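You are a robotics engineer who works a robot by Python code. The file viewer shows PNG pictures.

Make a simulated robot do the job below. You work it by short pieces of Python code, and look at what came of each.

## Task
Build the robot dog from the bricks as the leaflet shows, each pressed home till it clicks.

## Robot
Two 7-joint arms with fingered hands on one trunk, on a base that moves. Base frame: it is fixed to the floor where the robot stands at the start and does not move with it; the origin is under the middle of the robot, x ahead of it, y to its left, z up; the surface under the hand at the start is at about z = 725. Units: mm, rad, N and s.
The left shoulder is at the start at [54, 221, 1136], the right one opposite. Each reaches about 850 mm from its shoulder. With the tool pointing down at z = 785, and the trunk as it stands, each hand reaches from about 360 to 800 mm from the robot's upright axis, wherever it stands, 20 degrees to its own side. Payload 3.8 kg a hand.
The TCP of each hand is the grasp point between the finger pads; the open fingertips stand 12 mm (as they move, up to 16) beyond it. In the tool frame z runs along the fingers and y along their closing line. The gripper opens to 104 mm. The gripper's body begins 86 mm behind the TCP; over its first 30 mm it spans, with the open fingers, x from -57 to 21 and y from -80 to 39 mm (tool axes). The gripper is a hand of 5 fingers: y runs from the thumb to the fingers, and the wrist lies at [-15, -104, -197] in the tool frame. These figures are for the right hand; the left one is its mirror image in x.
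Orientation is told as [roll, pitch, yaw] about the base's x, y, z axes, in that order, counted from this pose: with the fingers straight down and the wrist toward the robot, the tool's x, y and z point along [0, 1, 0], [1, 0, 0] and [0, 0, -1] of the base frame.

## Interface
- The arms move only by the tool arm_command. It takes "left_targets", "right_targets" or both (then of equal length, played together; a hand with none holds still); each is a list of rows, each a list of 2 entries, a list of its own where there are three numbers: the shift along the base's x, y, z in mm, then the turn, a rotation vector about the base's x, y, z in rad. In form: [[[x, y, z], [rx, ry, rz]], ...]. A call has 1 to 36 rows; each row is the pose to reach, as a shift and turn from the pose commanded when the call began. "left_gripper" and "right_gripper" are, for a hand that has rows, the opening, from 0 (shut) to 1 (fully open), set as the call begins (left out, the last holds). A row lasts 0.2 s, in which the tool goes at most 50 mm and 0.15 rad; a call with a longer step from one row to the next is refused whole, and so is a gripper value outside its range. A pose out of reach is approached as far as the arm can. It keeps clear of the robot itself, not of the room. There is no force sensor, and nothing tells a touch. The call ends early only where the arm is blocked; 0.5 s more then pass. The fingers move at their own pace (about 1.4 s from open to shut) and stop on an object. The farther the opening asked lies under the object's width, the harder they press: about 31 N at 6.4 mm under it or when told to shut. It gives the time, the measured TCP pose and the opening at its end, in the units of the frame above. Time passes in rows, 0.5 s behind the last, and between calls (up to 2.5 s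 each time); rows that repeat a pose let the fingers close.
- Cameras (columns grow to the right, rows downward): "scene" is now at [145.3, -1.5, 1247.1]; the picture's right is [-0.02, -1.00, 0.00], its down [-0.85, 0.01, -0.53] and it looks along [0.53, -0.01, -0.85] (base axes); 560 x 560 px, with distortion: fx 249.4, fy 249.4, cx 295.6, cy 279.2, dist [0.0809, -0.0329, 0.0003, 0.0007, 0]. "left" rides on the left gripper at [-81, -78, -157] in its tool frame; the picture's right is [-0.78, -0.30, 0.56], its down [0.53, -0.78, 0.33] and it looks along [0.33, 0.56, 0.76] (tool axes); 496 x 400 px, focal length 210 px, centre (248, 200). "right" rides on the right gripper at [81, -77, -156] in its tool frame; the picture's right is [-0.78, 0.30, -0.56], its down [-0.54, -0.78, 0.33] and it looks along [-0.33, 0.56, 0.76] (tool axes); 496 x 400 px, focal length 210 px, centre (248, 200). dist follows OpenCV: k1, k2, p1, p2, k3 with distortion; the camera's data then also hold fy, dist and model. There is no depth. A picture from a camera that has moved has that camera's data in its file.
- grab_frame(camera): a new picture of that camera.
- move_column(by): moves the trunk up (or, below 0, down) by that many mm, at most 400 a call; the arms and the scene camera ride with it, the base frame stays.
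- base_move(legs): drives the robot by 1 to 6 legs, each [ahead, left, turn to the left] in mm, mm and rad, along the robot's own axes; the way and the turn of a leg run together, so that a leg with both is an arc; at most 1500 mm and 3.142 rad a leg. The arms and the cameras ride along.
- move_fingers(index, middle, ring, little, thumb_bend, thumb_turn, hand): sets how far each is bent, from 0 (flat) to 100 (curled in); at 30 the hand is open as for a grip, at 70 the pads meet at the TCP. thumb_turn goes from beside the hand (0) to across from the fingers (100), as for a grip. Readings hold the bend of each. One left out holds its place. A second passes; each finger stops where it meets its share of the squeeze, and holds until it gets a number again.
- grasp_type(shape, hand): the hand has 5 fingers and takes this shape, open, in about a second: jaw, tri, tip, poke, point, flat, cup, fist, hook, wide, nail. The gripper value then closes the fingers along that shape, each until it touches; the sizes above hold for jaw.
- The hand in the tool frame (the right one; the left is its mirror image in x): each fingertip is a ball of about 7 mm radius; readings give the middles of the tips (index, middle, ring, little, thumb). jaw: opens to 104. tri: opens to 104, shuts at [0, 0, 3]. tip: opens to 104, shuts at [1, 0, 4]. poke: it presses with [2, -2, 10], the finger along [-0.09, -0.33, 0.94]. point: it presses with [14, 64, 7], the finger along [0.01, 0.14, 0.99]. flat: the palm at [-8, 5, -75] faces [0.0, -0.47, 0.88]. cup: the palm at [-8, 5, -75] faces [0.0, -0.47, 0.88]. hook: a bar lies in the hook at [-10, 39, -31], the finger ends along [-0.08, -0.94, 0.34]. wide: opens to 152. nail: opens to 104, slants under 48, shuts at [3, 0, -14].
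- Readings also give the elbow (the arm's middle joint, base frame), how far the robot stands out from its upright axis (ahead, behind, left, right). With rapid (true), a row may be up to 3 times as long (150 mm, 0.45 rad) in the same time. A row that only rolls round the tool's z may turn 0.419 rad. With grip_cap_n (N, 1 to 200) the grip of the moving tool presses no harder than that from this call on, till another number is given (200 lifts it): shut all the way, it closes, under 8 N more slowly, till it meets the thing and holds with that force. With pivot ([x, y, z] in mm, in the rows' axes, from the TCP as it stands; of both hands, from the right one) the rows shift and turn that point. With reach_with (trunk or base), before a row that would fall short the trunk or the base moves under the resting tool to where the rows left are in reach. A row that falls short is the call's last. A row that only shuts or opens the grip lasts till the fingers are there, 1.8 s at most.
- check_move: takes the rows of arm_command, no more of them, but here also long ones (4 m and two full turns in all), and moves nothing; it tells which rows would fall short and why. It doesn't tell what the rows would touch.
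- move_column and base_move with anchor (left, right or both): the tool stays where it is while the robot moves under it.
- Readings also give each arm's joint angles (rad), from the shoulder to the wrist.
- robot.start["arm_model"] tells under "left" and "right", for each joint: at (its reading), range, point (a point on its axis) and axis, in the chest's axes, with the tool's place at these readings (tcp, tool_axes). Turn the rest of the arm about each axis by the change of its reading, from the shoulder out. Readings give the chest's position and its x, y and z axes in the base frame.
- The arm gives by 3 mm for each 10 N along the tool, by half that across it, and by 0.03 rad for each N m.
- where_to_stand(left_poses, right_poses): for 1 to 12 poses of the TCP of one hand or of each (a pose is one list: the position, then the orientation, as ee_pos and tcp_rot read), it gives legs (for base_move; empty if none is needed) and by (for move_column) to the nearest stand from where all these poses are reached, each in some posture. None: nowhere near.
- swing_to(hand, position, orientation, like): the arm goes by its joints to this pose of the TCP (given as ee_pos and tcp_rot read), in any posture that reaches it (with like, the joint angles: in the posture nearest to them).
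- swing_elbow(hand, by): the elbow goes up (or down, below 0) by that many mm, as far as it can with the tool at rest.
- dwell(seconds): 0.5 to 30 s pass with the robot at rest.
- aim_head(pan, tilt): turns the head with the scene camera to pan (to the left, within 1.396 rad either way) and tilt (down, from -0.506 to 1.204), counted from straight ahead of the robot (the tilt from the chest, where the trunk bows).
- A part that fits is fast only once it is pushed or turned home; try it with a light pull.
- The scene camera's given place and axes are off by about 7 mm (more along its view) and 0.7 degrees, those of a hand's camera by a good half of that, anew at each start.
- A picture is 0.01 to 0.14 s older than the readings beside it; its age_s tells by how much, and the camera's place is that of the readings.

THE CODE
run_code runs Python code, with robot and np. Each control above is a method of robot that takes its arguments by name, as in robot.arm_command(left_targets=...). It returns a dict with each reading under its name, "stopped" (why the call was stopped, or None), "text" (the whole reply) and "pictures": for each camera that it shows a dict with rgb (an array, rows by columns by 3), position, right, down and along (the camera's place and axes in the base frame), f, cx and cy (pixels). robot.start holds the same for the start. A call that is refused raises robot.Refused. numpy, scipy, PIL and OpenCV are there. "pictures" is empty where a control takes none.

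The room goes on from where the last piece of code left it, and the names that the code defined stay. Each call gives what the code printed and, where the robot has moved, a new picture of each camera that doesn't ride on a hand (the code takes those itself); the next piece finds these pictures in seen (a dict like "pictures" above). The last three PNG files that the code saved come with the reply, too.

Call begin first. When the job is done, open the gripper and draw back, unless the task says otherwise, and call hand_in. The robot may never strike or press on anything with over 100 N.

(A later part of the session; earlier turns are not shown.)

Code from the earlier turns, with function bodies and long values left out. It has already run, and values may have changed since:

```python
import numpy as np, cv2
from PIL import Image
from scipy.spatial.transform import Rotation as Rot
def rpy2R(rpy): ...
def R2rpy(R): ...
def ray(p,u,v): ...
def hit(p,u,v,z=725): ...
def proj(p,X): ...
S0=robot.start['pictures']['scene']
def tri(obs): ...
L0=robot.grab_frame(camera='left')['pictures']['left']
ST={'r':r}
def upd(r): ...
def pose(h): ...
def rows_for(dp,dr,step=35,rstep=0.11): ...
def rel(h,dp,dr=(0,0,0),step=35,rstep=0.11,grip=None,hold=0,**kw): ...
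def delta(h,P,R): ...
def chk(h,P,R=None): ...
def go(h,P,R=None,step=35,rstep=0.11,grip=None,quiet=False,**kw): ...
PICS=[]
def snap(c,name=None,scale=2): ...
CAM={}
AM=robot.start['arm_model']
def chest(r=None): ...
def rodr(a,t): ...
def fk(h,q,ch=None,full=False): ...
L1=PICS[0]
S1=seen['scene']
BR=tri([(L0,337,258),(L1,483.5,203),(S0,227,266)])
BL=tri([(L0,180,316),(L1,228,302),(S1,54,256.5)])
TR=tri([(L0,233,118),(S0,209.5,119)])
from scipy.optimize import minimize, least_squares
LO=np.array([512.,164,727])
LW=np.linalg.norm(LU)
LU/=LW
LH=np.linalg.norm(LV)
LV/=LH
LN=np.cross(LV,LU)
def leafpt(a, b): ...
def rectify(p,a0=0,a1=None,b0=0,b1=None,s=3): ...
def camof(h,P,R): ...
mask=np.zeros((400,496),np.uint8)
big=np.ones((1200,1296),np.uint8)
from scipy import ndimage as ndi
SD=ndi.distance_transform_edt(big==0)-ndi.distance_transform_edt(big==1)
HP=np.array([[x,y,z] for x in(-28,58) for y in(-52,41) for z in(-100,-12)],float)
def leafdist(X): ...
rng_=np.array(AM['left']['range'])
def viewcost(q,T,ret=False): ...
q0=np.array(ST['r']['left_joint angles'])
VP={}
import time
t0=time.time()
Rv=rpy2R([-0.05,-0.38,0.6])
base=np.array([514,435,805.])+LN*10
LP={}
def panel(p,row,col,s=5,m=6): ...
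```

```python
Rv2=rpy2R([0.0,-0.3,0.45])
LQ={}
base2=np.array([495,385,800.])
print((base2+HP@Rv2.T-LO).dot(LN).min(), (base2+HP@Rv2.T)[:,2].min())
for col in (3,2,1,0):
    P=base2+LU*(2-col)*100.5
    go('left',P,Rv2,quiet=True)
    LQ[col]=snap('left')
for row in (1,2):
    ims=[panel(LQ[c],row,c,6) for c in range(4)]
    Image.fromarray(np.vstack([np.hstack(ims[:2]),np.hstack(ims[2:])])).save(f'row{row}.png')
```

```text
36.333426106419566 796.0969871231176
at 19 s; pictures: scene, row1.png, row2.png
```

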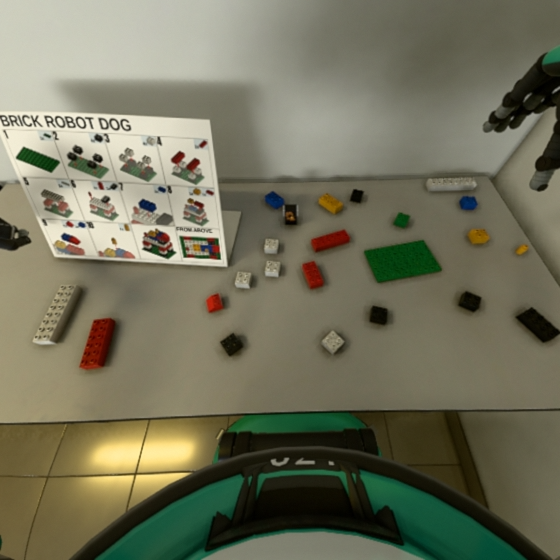

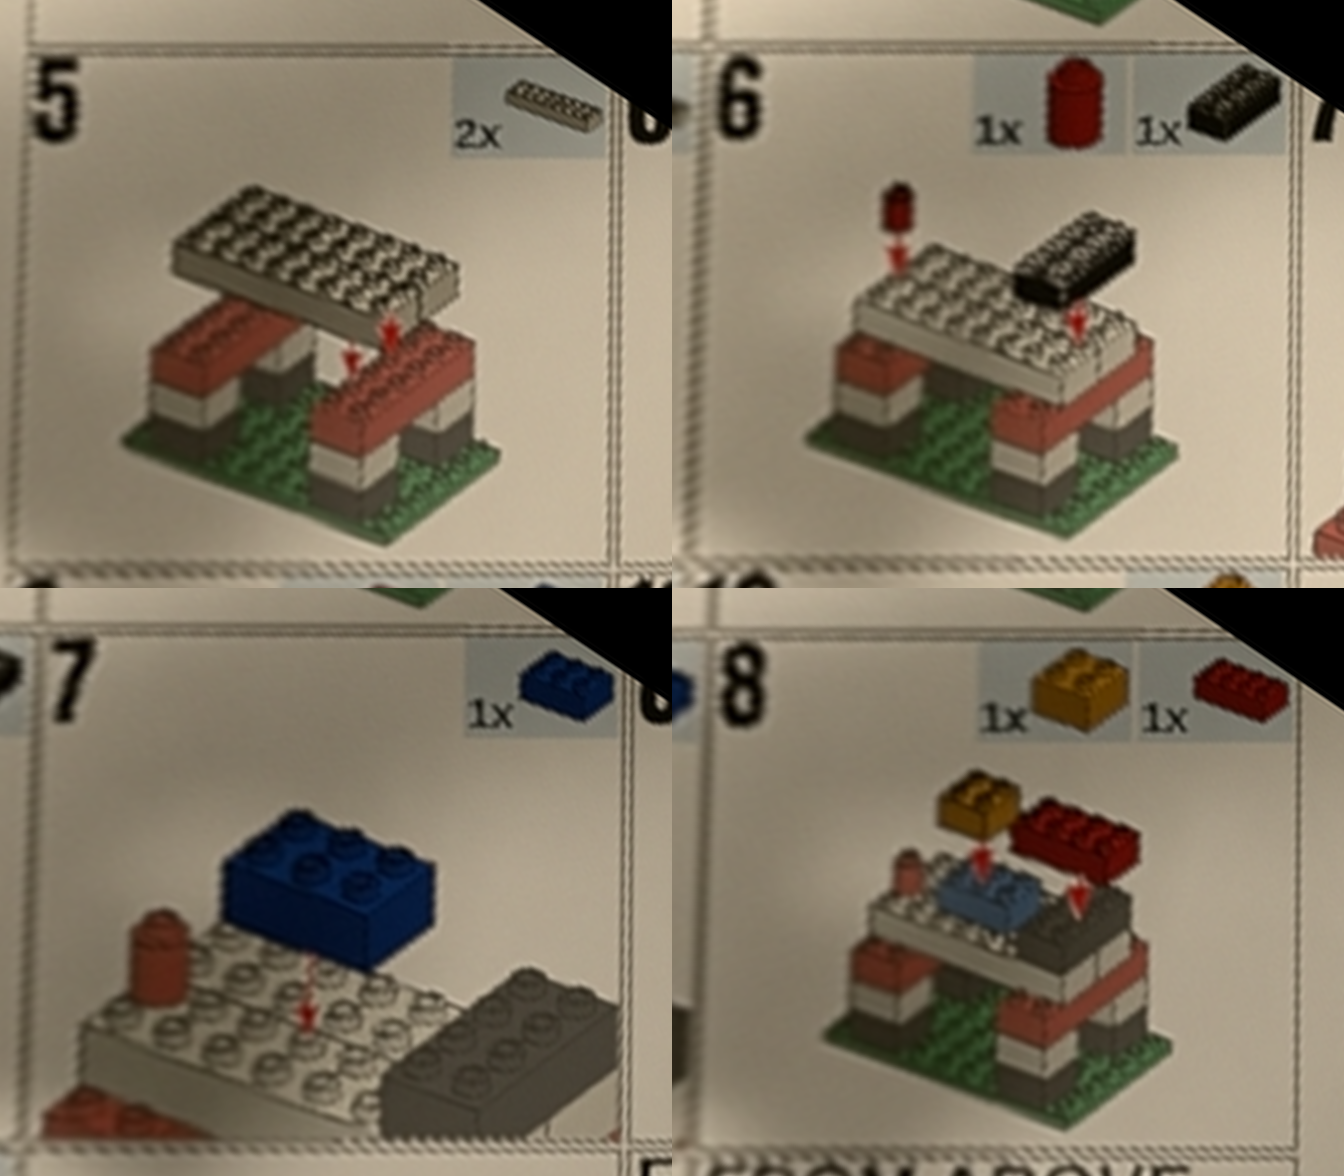

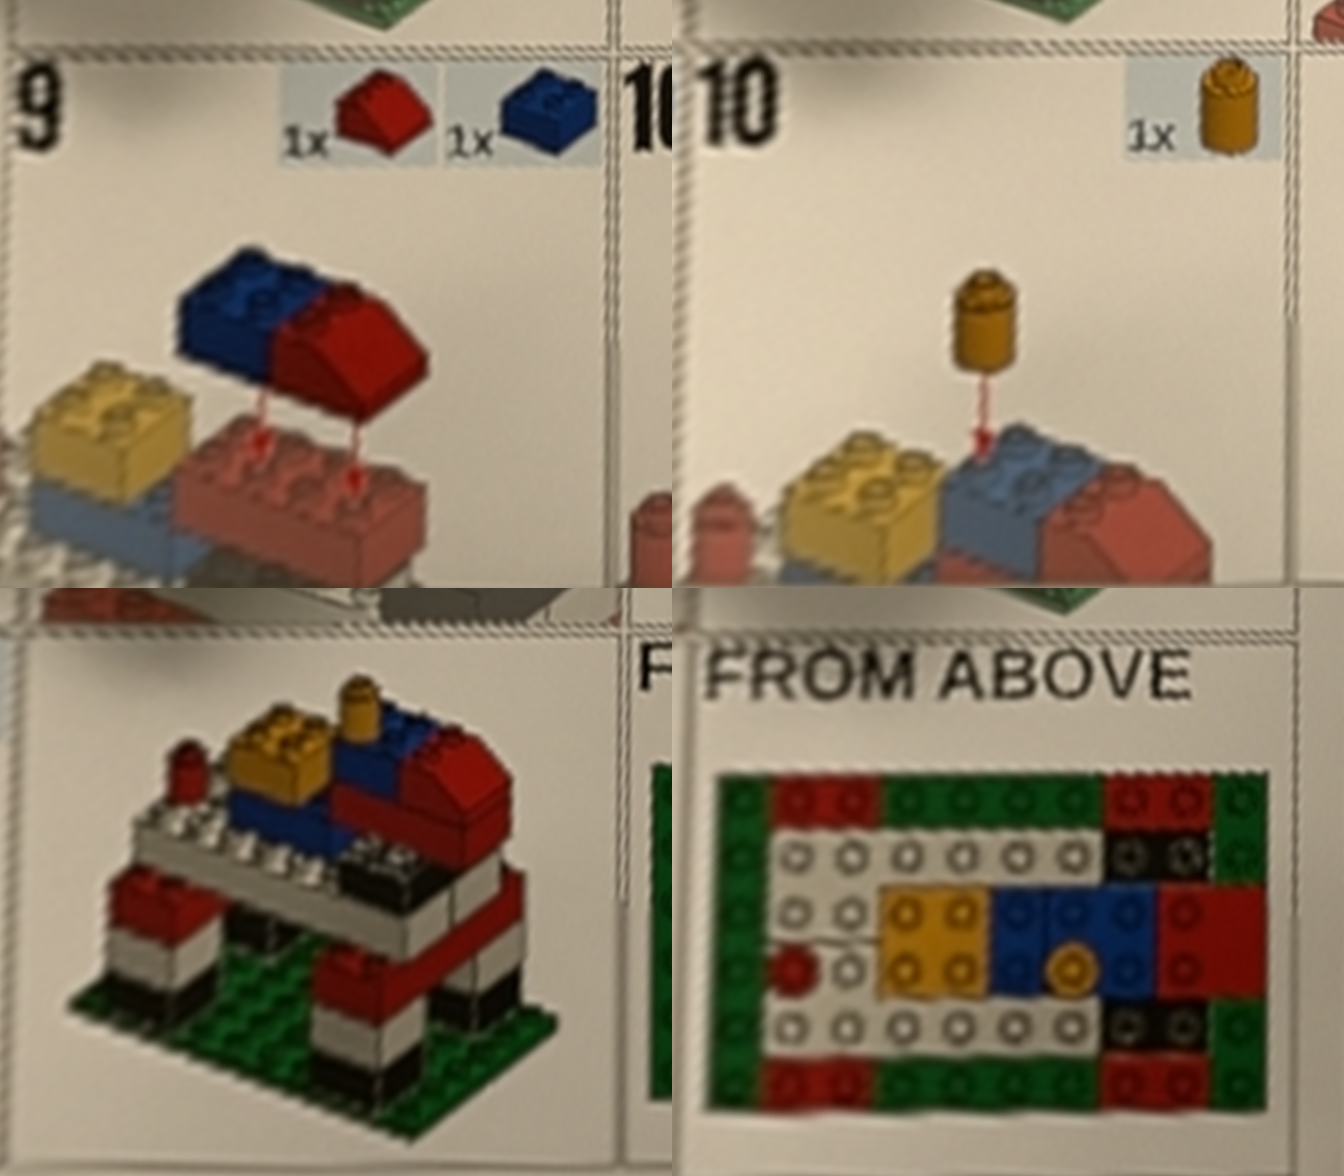

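```python
go('left',[440,420,900.],rpy2R([0,-0.2,0.2]))
go('left',[400,330,900.],rpy2R([0,0,0]))
print('wall floor',hit(S0,[455,490],[412,510],0), 'table right edge',hit(S0,[494,559],[176,286],725))
upd(robot.grasp_type(shape='tri',hand='right'))
print(chk('right',[480,-330,830.],rpy2R([0,0,0.19])))
go('right',[480,-330,830.],rpy2R([0,0,0.19]),grip=0.45)
print(ST['r']['text'])
p=snap('right','right',2.5); p=snap('left','left',2.5)
```

```text
left at [439.0, 420.5, 900.3] [0.011, -0.204, 0.204] err [ 1.  -0.5 -0.3] [-0.011  0.002 -0.006] w 0.0
left at [400.9, 330.0, 902.4] [-0.001, 0.004, -0.003] err [-0.9  0.  -2.4] [ 0.001 -0.004  0.003] w 0.0
wall floor [[ 233.69009254 -691.54221968    0.        ]
 [ -79.13092696 -705.58259766    0.        ]] table right edge [[ 838.60175558 -636.27320037  725.        ]
 [ 440.07242926 -617.10702315  725.        ]]
every row is in reach
right fingertips at the last pose, as now bent (base frame): [[536.0, -310.0, 828.0], [540.0, -327.0, 827.0], [478.0, -355.0, 883.0], [478.0, -366.0, 886.0], [422.0, -340.0, 829.0]]
right at [480.3, -329.3, 829.7] [0.0, -0.002, 0.195] err [-0.3 -0.7  0.3] [-0.     0.002 -0.005] w 46.5
clock: 24.8
left_ee_pos: [401.8, 330.6, 901.7]
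left_tcp_rot: [-0.006, 0.004, -0.002]
left_width: 0.0
left_shape: fist
left_bend: [100.0, 100.0, 100.0, 100.0, 86.0, 85.0]
left_fingertips: [[-6.7, -4.8, -58.4], [9.2, -6.8, -56.4], [25.3, -8.8, -63.0], [37.8, -9.6, -66.6], [-20.2, 17.5, -20.0]]
left_joint angles: [-0.15, 0.817, 0.435, 2.419, 0.826, -1.501, 0.363]
left_elbow: [20.1, 442.1, 944.7]
right_ee_pos: [480.3, -329.3, 829.7]
right_tcp_rot: [0.0, -0.002, 0.195]
right_width: 46.5
right_shape: tri
right_bend: [52.0, 53.0, 95.0, 96.0, 53.0, 100.0]
right_fingertips: [[8.9, 31.0, 4.7], [-9.3, 30.3, 4.5], [-25.3, -7.6, -54.4], [-35.3, -7.5, -61.7], [-0.2, -32.1, 3.0]]
right_joint angles: [0.103, 1.232, -0.115, 2.054, 0.976, -0.97, 0.367]
right_elbow: [77.7, -496.2, 1035.1]
right joints allow a turn about the tool's z of: [1.396, -3.316]
trunk travel left (down, up): [-215.0, 242.0]
robot x, y, heading: [-3.6, 0.5, 0.001]
stands out: [547.0, 316.0, 520.0, 571.0]
chest position: [14.2, 0.4, 1142.0]
chest axes: [[0.9882, -0.0001, -0.153], [0.0, 1.0, -0.0001], [0.153, 0.0001, 0.9882]]
head pan, tilt: [-0.017, 0.864]
at 25 s; pictures: scene, right.png, left.png
```

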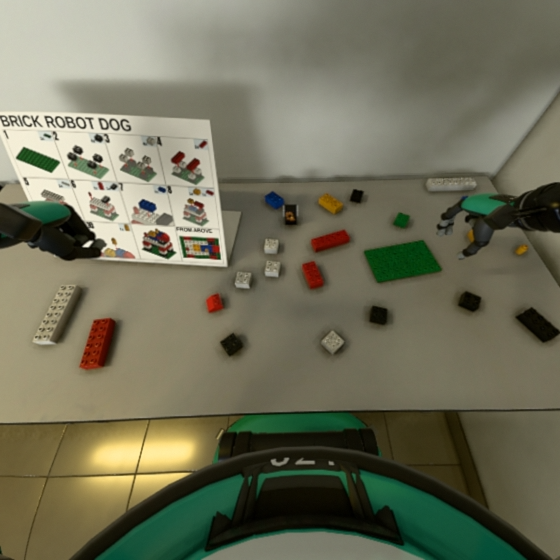

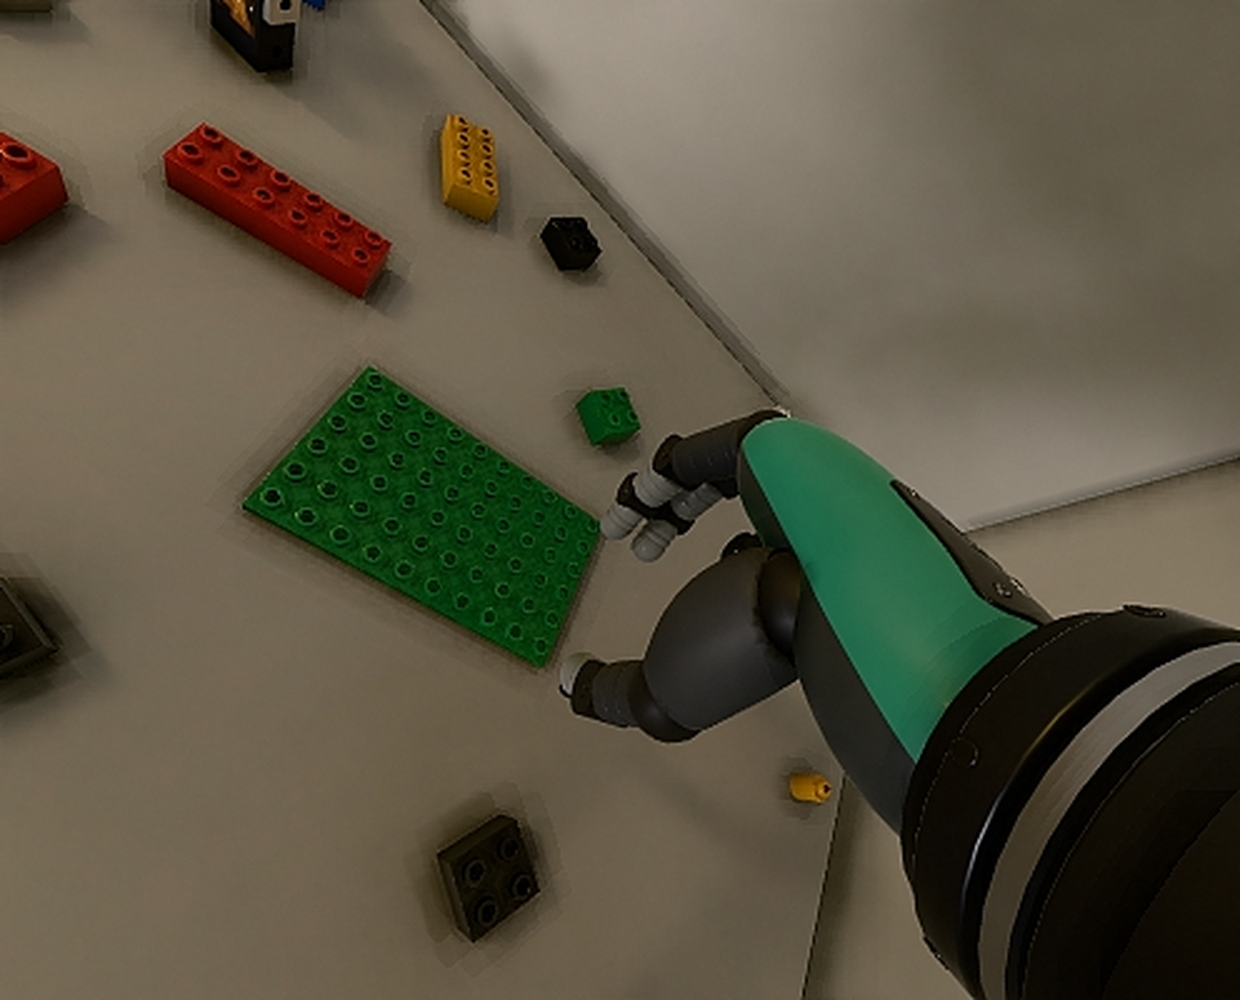

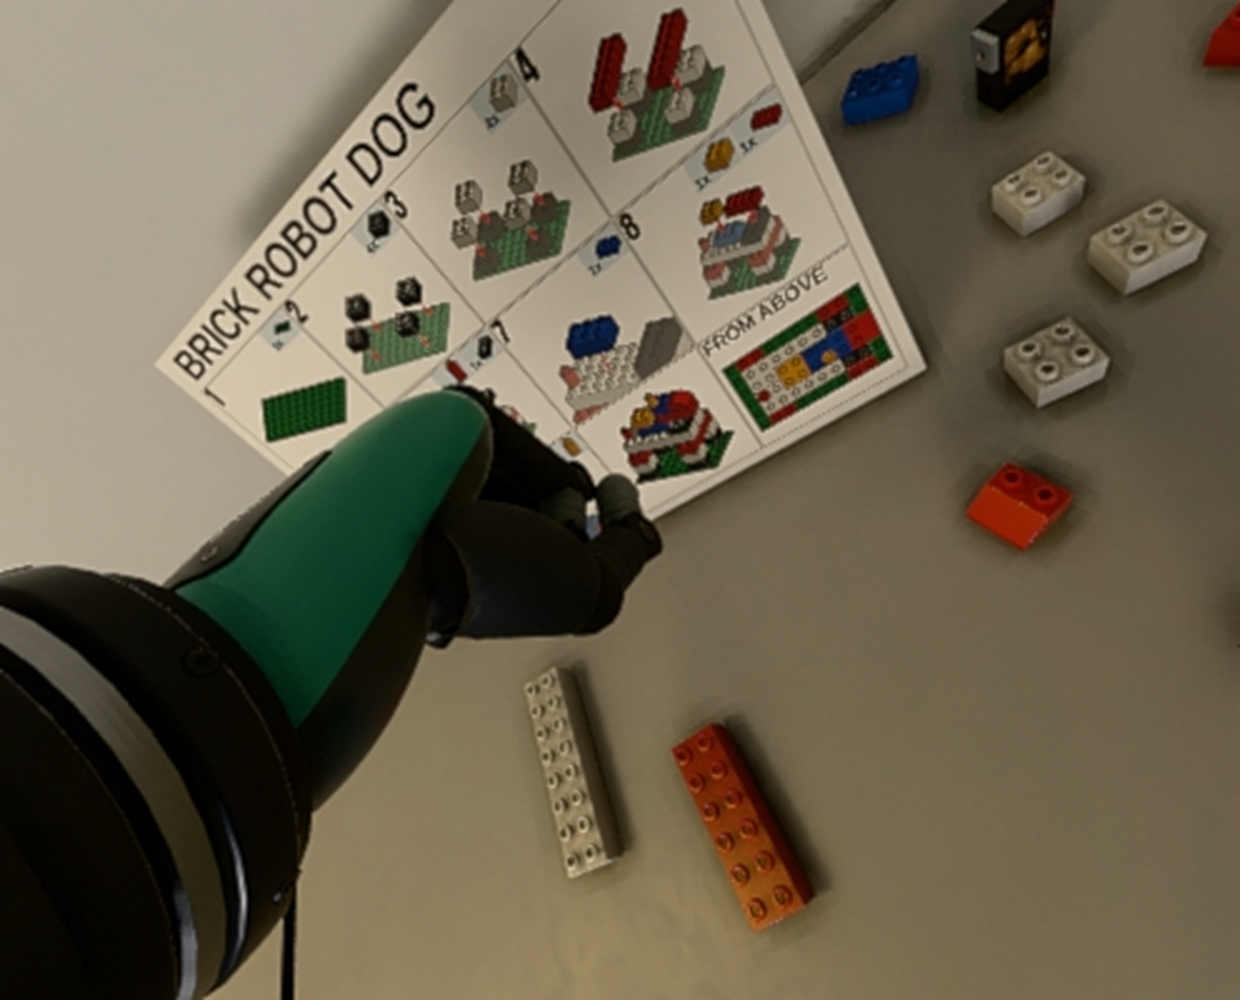

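```python
CALR=[PICS[-2]]
poses=[([480,-350,790],[0,0,0.19]),([520,-390,780],[0,0,0.19]),([470,-300,800],[0,0,-0.3]),([420,-300,790],[0,0,-0.5]),([500,-330,800],[0.0,-0.3,0.1]),([540,-340,790],[0,0,0.6]),([590,-320,790],[0,0,1.0]),([540,-300,860],[-0.25,0,0.5]),([480,-380,800],[0.25,0,0.2]),([480,-330,900],[0,0,0.2])]
for P,e in poses:
    t=chk('right',P,rpy2R(e))
    if not t.startswith('every'): print(P,e,t); continue
    go('right',P,rpy2R(e),quiet=True)
    upd(robot.dwell(seconds=0.6))
    CALR.append(snap('right'))
    print(ST['r']['right_ee_pos'],ST['r']['right_tcp_rot'],ST['r']['stands out'],ST['r']['right_elbow'])
for p in CALR:
    P=np.array(p['st']['right_ee_pos']);R=rpy2R(p['st']['right_tcp_rot'])
    print((R.T@(p['position']-P)).round(2),Rot.from_matrix(CAM['right'][1].T@R.T@np.stack([p['right'],p['down'],p['along']],1)).as_rotvec().round(4))
def grid(ims,n):
    ims=list(ims)
    while len(ims)%n: ims.append(np.zeros_like(ims[0]))
    return np.vstack([np.hstack(ims[i:i+n]) for i in range(0,len(ims),n)])
Image.fromarray(grid([p['rgb'] for p in CALR],3)).save('a.png')
```

```text
[481.1, -350.1, 789.6] [0.002, -0.002, 0.195] [548.0, 316.0, 520.0, 567.0] [71.6, -492.3, 1025.7]
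[518.3, -389.2, 781.2] [-0.003, 0.004, 0.185] [587.0, 316.0, 520.0, 552.0] [97.1, -479.3, 1008.8]
[470.4, -301.0, 800.2] [0.002, 0.002, -0.3] [532.0, 316.0, 520.0, 537.0] [84.5, -454.4, 962.9]
[419.9, -299.3, 791.3] [0.001, -0.001, -0.503] [477.0, 316.0, 520.0, 537.0] [52.6, -457.0, 962.5]
[500.6, -329.8, 798.7] [-0.002, -0.304, 0.098] [555.0, 316.0, 520.0, 570.0] [52.0, -494.2, 1027.8]
[540.8, -341.3, 789.6] [-0.005, 0.002, 0.602] [603.0, 316.0, 520.0, 546.0] [140.5, -475.7, 1016.9]
[589.3, -319.3, 789.0] [0.007, 0.005, 0.999] [655.0, 316.0, 520.0, 489.0] [218.6, -423.7, 993.9]
[540.4, -299.6, 861.3] [-0.251, -0.006, 0.496] [601.0, 316.0, 520.0, 558.0] [145.0, -482.0, 1036.0]
[479.3, -381.9, 800.1] [0.252, -0.001, 0.206] [548.0, 316.0, 520.0, 571.0] [85.2, -511.2, 1104.7]
[480.2, -328.5, 899.9] [-0.003, 0.0, 0.195] [547.0, 316.0, 520.0, 579.0] [87.4, -512.4, 1120.7]
[  81.38  -75.25 -155.35] [-0.0031 -0.0001  0.0032]
[  81.63  -76.49 -155.29] [-0.0024  0.0008  0.002 ]
[  80.64  -74.66 -154.15] [ 0.0002 -0.0001  0.0012]
[  81.52  -76.83 -154.38] [-0.0009  0.0034  0.0024]
[  80.96  -75.58 -154.29] [ 0.0008 -0.0007 -0.0003]
[  80.6   -77.18 -154.23] [-0.0002 -0.0016 -0.0001]
[  79.78  -75.88 -154.55] [ 0.0027 -0.003   0.0009]
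[  80.2   -75.   -154.47] [-0.0027 -0.0009 -0.0003]
[  82.31  -77.29 -153.93] [-0.001  -0.0006  0.0013]
[  82.11  -76.51 -153.45] [ 0.0019 -0.0014 -0.001 ]
[  80.92  -76.58 -154.04] [ 0.0013 -0.0018 -0.0026]
at 44 s; pictures: scene, a.png
```

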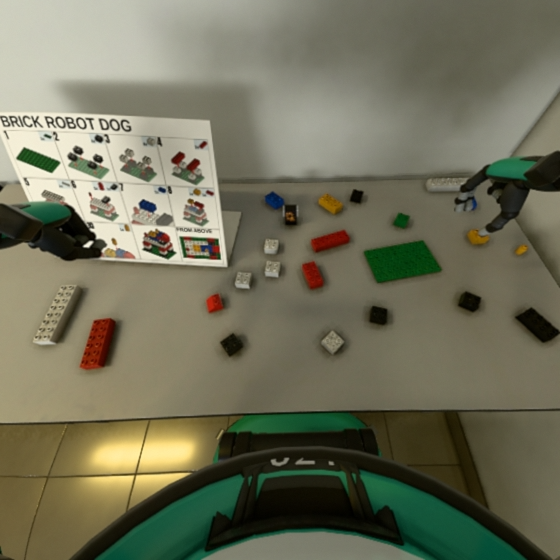

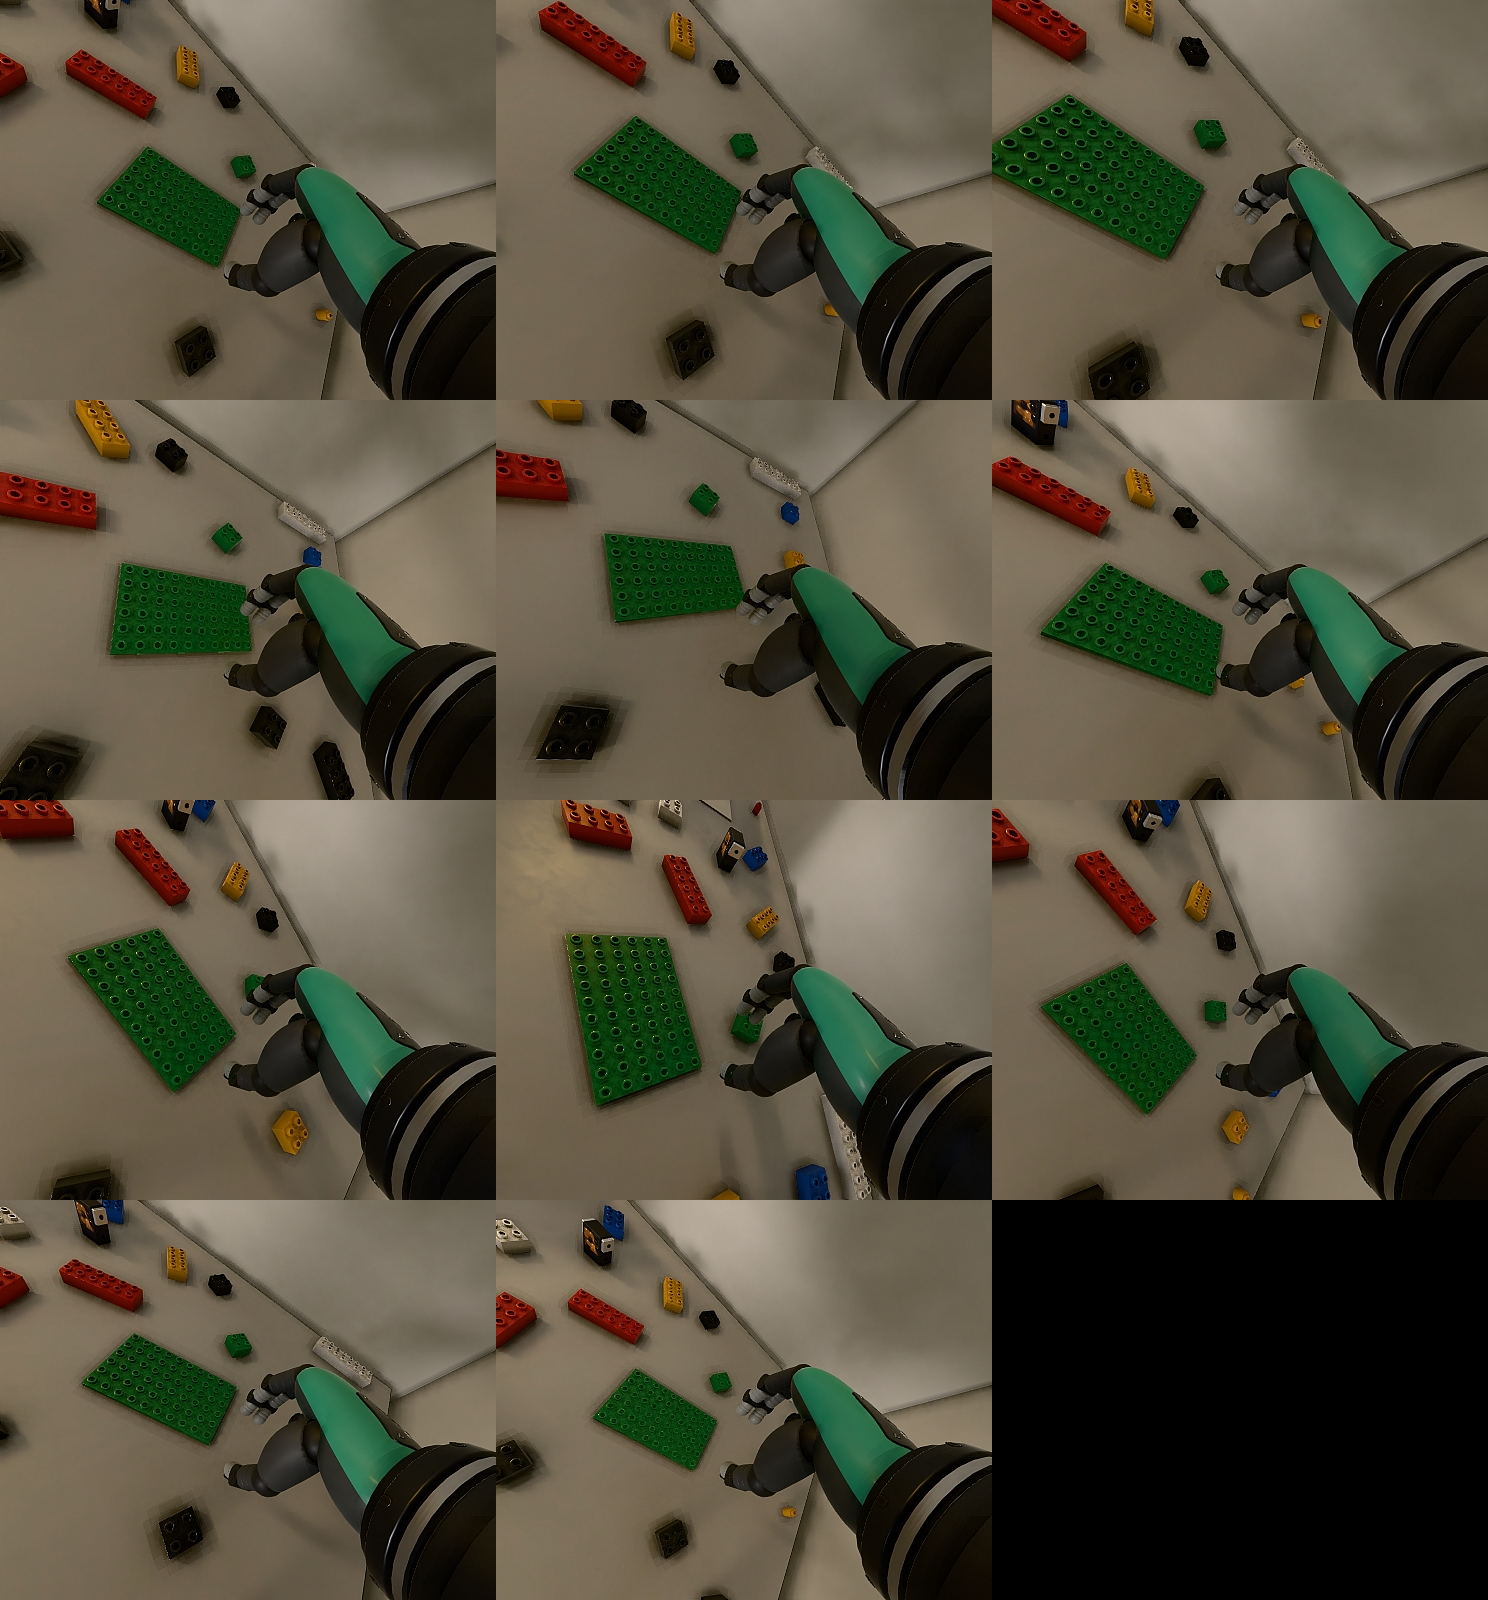

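```python
import sys, multiprocessing
print(sys.version, multiprocessing.cpu_count(), cv2.__version__)
try:
    import numba; print('numba',numba.__version__)
except Exception as e: print(e)
def crop(p,u0,v0,u1,v1,s=6,gam=1.0):
    im=p['rgb'][max(0,v0):v1,max(0,u0):u1]
    im=(255*(im/255.)**gam).astype(np.uint8)
    return cv2.resize(im,None,fx=s,fy=s,interpolation=cv2.INTER_CUBIC)
Image.fromarray(crop(CALR[2],0,0,230,270,5,0.7)).save('a.png')
Image.fromarray(crop(CALR[7],50,120,290,320,5,0.7)).save('b.png')
```

```text
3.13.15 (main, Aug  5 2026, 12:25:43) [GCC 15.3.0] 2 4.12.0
No module named 'numba'
at 44 s; pictures: a.png, b.png
```

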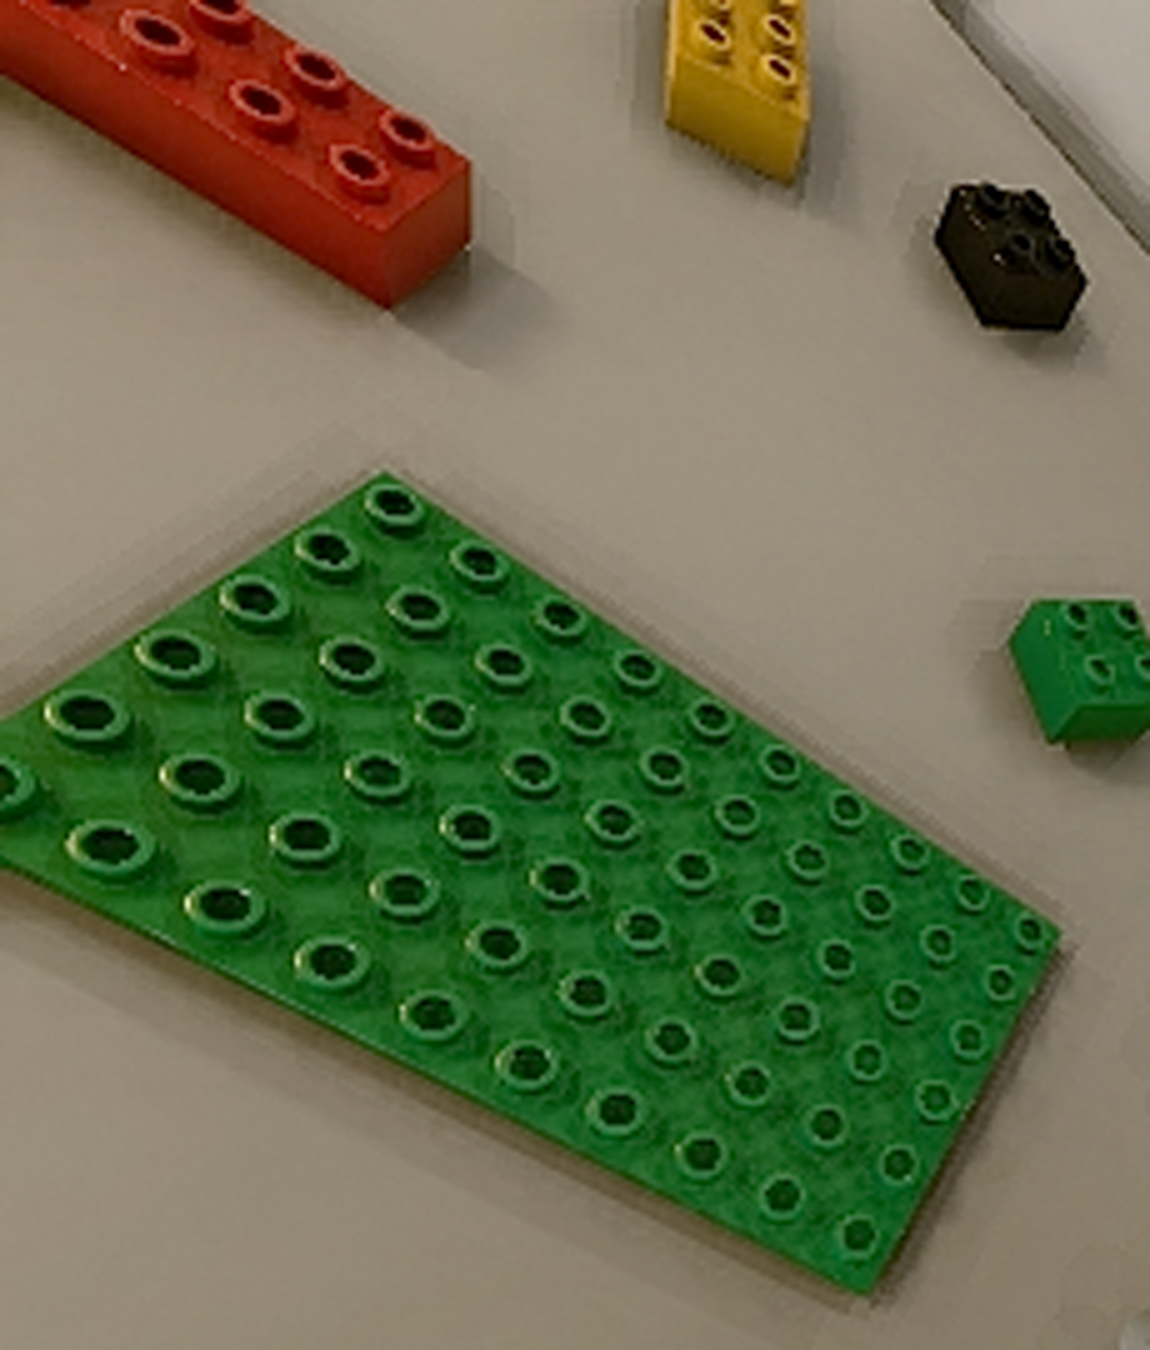

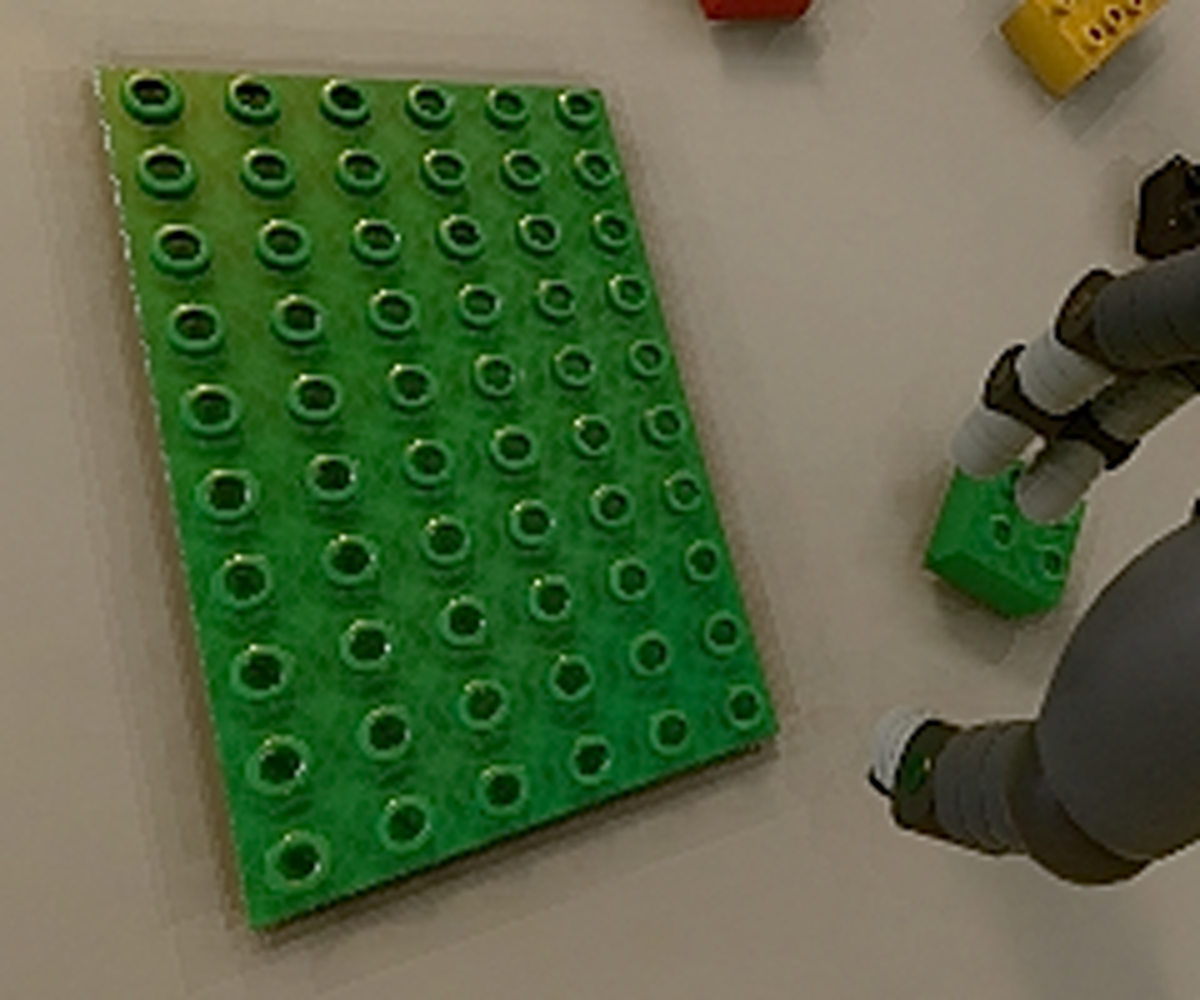

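```python
def cz(u,v,u0,v0,s): return (u0+(u+.5)/s-.5, v0+(v+.5)/s-.5)
c7={(0,0):cz(152,95,50,120,5),(0,5):cz(578,106,50,120,5),(9,0):cz(297,860,50,120,5),(9,5):cz(744,706,50,120,5)}
c2={(0,5):cz(393,502,0,0,5),(9,0):cz(858,1235,0,0,5),(9,5):cz(1030,932,0,0,5)}
Q={}
for k in c2:
    Q[k],e=tri([(CALR[7],*c7[k]),(CALR[2],*c2[k])]); print(k,Q[k].round(1),e)
print(np.linalg.norm(Q[0,5]-Q[9,5])/9,np.linalg.norm(Q[9,0]-Q[9,5])/5)
def Rz(a): return rodr(np.array([0,0,1.]),a)
IJ=np.array([(i,j) for i in range(10) for j in range(6)])
def studs_plate(x,pitch=16.):  # x: cx,cy,ztop,yaw(i axis)
    L=np.c_[(IJ[:,0]-4.5)*pitch,(IJ[:,1]-2.5)*pitch,np.zeros(60)]
    return L@Rz(x[3]).T+x[:3]
d=Q[9,5]-Q[0,5]
xp=np.r_[(Q[0,5]+Q[9,0])/2,np.arctan2(d[1],d[0])]; print(xp)
def sample(p,X,ch=None,interp=cv2.INTER_CUBIC):
    uv=proj(p,X).astype(np.float32)
    im=p['rgb'].astype(np.float32)
    return cv2.remap(im,uv[...,0],uv[...,1],interp,borderValue=(-1,-1,-1))
def topview(p,c,yaw,w,h,s=4):
    A,B=np.meshgrid(np.arange(-w/2,w/2+1e-6,1/s),np.arange(h/2,-h/2-1e-6,-1/s))
    X=np.stack([A,B,0*A],-1)@Rz(yaw).T+c
    return sample(p,X)
ims=[np.clip(topview(p,xp[:3],xp[3],180,116,2.5)*1.6,0,255).astype(np.uint8) for p in CALR]
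Image.fromarray(grid(ims,3)).save('a.png')
```

```text
(0, 5) [ 539.4 -196.1  735.6] [array([-0.4,  1.4]), array([-0.9, -1.9])]
(9, 0) [ 489.  -343.7  735.5] [array([-1.5,  3.4]), array([-1.3, -2.4])]
(9, 5) [ 563.3 -330.6  735.9] [array([-0.8,  2.5]), array([-0.9, -2. ])]
15.169129198203263 15.09397962582205
[ 514.18157162 -269.9237646   735.54757551   -1.39512269]
at 44 s; pictures: a.png
```

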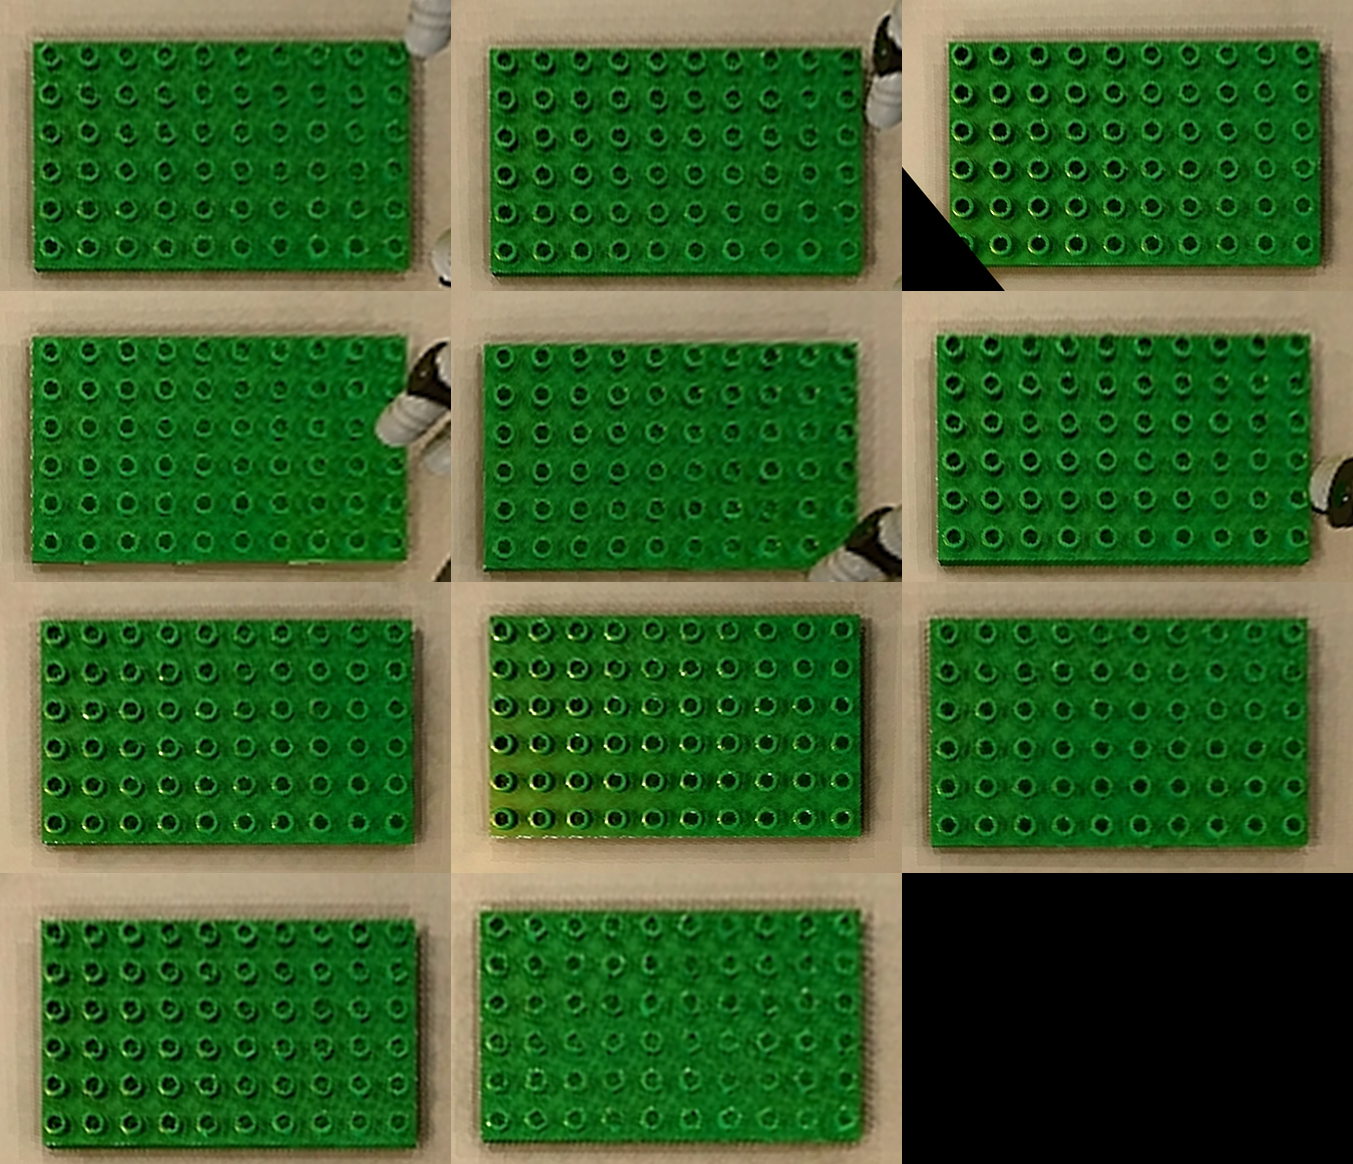

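```python
def ringtemp(s,ri=2.6,ro=4.5):
    n=int(np.ceil((ro+.3)*s)); A,B=np.meshgrid(np.arange(-n,n+1)/s,np.arange(-n,n+1)/s); r=np.hypot(A,B)
    inn=np.clip((ri-r)*s+.5,0,1); rg=np.clip((ro-r)*s+.5,0,1)-inn
    T=rg/rg.sum()-inn/inn.sum()
    return T.astype(np.float32)
def findstud(p,X,Rm=np.eye(3),sr=3.,s=5,ch=1):
    T=ringtemp(s); n=T.shape[0]//2+int(sr*s)
    A,B=np.meshgrid(np.arange(-n,n+1)/s,np.arange(-n,n+1)/s)
    im=sample(p,np.stack([A,B,0*A],-1)@Rm.T+X)
    if (im[...,0]==-1).any(): return None
    g=np.log(np.maximum(im[...,ch] if ch is not None else im.max(-1),0)+10).astype(np.float32)
    c=cv2.matchTemplate(g,T,cv2.TM_CCORR)
    k=np.unravel_index(c.argmax(),c.shape)
    if min(k)==0 or max(k)==c.shape[0]-1: return None
    dy=.5*(c[k[0]-1,k[1]]-c[k[0]+1,k[1]])/(c[k[0]-1,k[1]]-2*c[k]+c[k[0]+1,k[1]])
    dx=.5*(c[k[0],k[1]-1]-c[k[0],k[1]+1])/(c[k[0],k[1]-1]-2*c[k]+c[k[0],k[1]+1])
    m=c.shape[0]//2
    Y=X+Rm@np.array([(k[1]+dx-m)/s,(k[0]+dy-m)/s,0])
    return proj(p,Y),c[k],im[n-10:n+10,n-10:n+10].mean((0,1))
def corr(p,x):  # camera with mount correction x (t in cam axes, rotvec in cam axes)
    A=np.stack([p['right'],p['down'],p['along']],1)
    U,_,Vt=np.linalg.svd(A);A=U@Vt
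    q=dict(p); q['position']=p['position']+A@x[:3]; A=A@Rot.from_rotvec(x[3:6]).as_matrix()
    q['right'],q['down'],q['along']=A.T
    if len(x)>6: q['f']=p['f']*(1+x[6])
    return q
def detect_plate(p,xp,pitch,sr):
    X=studs_plate(xp,pitch);out=[]
    for k in range(60):
        f=findstud(p,X[k],sr=sr)
        if f is not None and f[1]>0.12 and f[2][1]>1.5*f[2][0]: out.append((k,*f[0],f[1]))
    return np.array(out)
OBS=[detect_plate(p,xp,15.2,5) for p in CALR]
print([len(o) for o in OBS])
def res(z,pics,OBS,fixp=None):
    X=studs_plate(z[:4],z[4] if fixp is None else fixp); r=[]
    for p,o in zip(pics,OBS):
        r.append((proj(corr(p,z[5:]),X[o[:,0].astype(int)])-o[:,1:3]).ravel())
    return np.concatenate(r)
z=np.r_[xp,15.2,np.zeros(6)]
for it in range(2):
    o=least_squares(res,z,args=(CALR,OBS),loss='soft_l1',f_scale=0.4,x_scale='jac'); z=o.x
    print(z.round(4),np.sqrt(np.mean(o.fun**2)),np.median(abs(o.fun)))
    OBS=[detect_plate(corr(p,z[5:]),z[:4],z[4],2) for p in CALR]
for p,ob in zip(CALR,OBS):
    r=res(z,[p],[ob]).reshape(-1,2); print(len(ob),r.mean(0).round(2),r.std(0).round(2))
print(np.sqrt(np.diag(np.linalg.inv(o.jac.T@o.jac)))*0.3)
```

```text
[59, 55, 56, 59, 3, 60, 60, 60, 58, 59, 58]
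[ 5.106724e+02 -2.670069e+02  7.339034e+02 -1.384500e+00  1.588730e+01
 -2.608900e+00 -1.980700e+00 -1.071150e+01 -2.000000e-03  9.900000e-03
 -1.140000e-02] 0.4986565128172769 0.25004457472016384
[ 5.104847e+02 -2.672217e+02  7.339687e+02 -1.381600e+00  1.586520e+01
 -2.745700e+00 -1.962800e+00 -1.056530e+01 -1.900000e-03  1.010000e-02
 -1.410000e-02] 0.43648515300640556 0.25803939649293284
60 [-0.13  0.34] [0.25 0.14]
60 [ 0.49 -0.16] [0.3  0.19]
58 [-0.16 -0.05] [0.37 0.41]
56 [-0.24 -0.05] [0.42 0.17]
58 [-0.54  0.15] [0.19 0.19]
60 [0.19 0.06] [0.36 0.16]
60 [-0.88 -0.15] [0.21 0.28]
58 [-0.15 -0.07] [0.29 0.34]
60 [ 0.71 -0.32] [0.31 0.22]
60 [0.54 0.07] [0.2  0.22]
59 [-0.02  0.19] [0.22 0.16]
[0.05312859 0.05145395 0.15483152 0.00083511 0.01051157 0.19719322
 0.1716534  0.16578072 0.0005386  0.00058043 0.00073573]
at 44 s; pictures: none, as the robot has not moved
```

```python
def camT(p): 
    A=np.stack([p['right'],p['down'],p['along']],1);U,_,Vt=np.linalg.svd(A); return p['position'].copy(),U@Vt
def res2(z,pics,OBS,mode):
    X=studs_plate(z[:4],z[4]); r=[]
    for n,(p,o) in enumerate(zip(pics,OBS)):
        e=z[15+6*n:21+6*n]
        q=corr(p,np.r_[z[5:11]+e,z[11]]); q['cx']+=z[12];q['cy']+=z[13]; q['dist']=[z[14],0,0,0,0]
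        r.append((proj(q,X[o[:,0].astype(int)])-o[:,1:3]).ravel()/0.2)
        r.append(e/np.array([.5]*3+[.002]*3))
    r.append(z[11:15]/np.array(mode))
    return np.concatenate(r)
for mode in ([1e-6,1e-4,1e-4,1e-6],[1e-6,1,1,1e-6],[.1,10,10,.1]):
    z2=np.r_[z,np.zeros(4+6*len(CALR))]
    o=least_squares(res2,z2,args=(CALR,OBS,mode),loss='soft_l1',f_scale=2,x_scale='jac'); z2=o.x
    sd=np.sqrt(np.diag(np.linalg.inv(o.jac.T@o.jac)))
    np.set_printoptions(suppress=True,linewidth=160)
    print(o.cost);print(z2[:15].round(4));print(sd[:15].round(4)); print(z2[15:].reshape(-1,6).std(0))
```

```text
145.86018262635665
[ 509.8484 -266.9679  733.7492   -1.3815   16.0305    1.6998   -0.6105  -11.5911    0.0008   -0.0062   -0.0102    0.       -0.       -0.       -0.    ]
[0.5551 0.5616 1.5687 0.0049 0.0724 1.2489 0.7598 1.592  0.0029 0.002  0.0038 0.     0.0001 0.0001 0.    ]
[0.42599034 0.25318842 0.49219687 0.00130022 0.0011869  0.00086757]
134.32065776738168
[ 509.9491 -266.9879  733.4555   -1.3822   16.0514    1.0519   -0.3637  -11.3813    0.0044   -0.0064   -0.0087    0.       -0.5572   -0.7498    0.    ]
[0.5518 0.5579 1.544  0.005  0.0715 1.2526 0.7577 1.5778 0.0029 0.0025 0.0038 0.     0.2186 0.2235 0.    ]
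[0.42018614 0.24125592 0.4878092  0.00111711 0.00105607 0.0007142 ]
130.97825640558412
[ 509.9722 -266.7273  733.3347   -1.3843   15.9608    0.3982   -0.5933  -12.0128    0.0056   -0.0058   -0.007     0.0075   -0.3489   -1.2366    0.0036]
[0.5502 0.5775 1.5382 0.0052 0.09   1.3565 0.7782 1.6105 0.003  0.0045 0.0039 0.0042 0.7639 0.4005 0.0019]
[0.41340938 0.2245475  0.46306815 0.00092355 0.00087052 0.00065908]
at 44 s; pictures: none, as the robot has not moved
```

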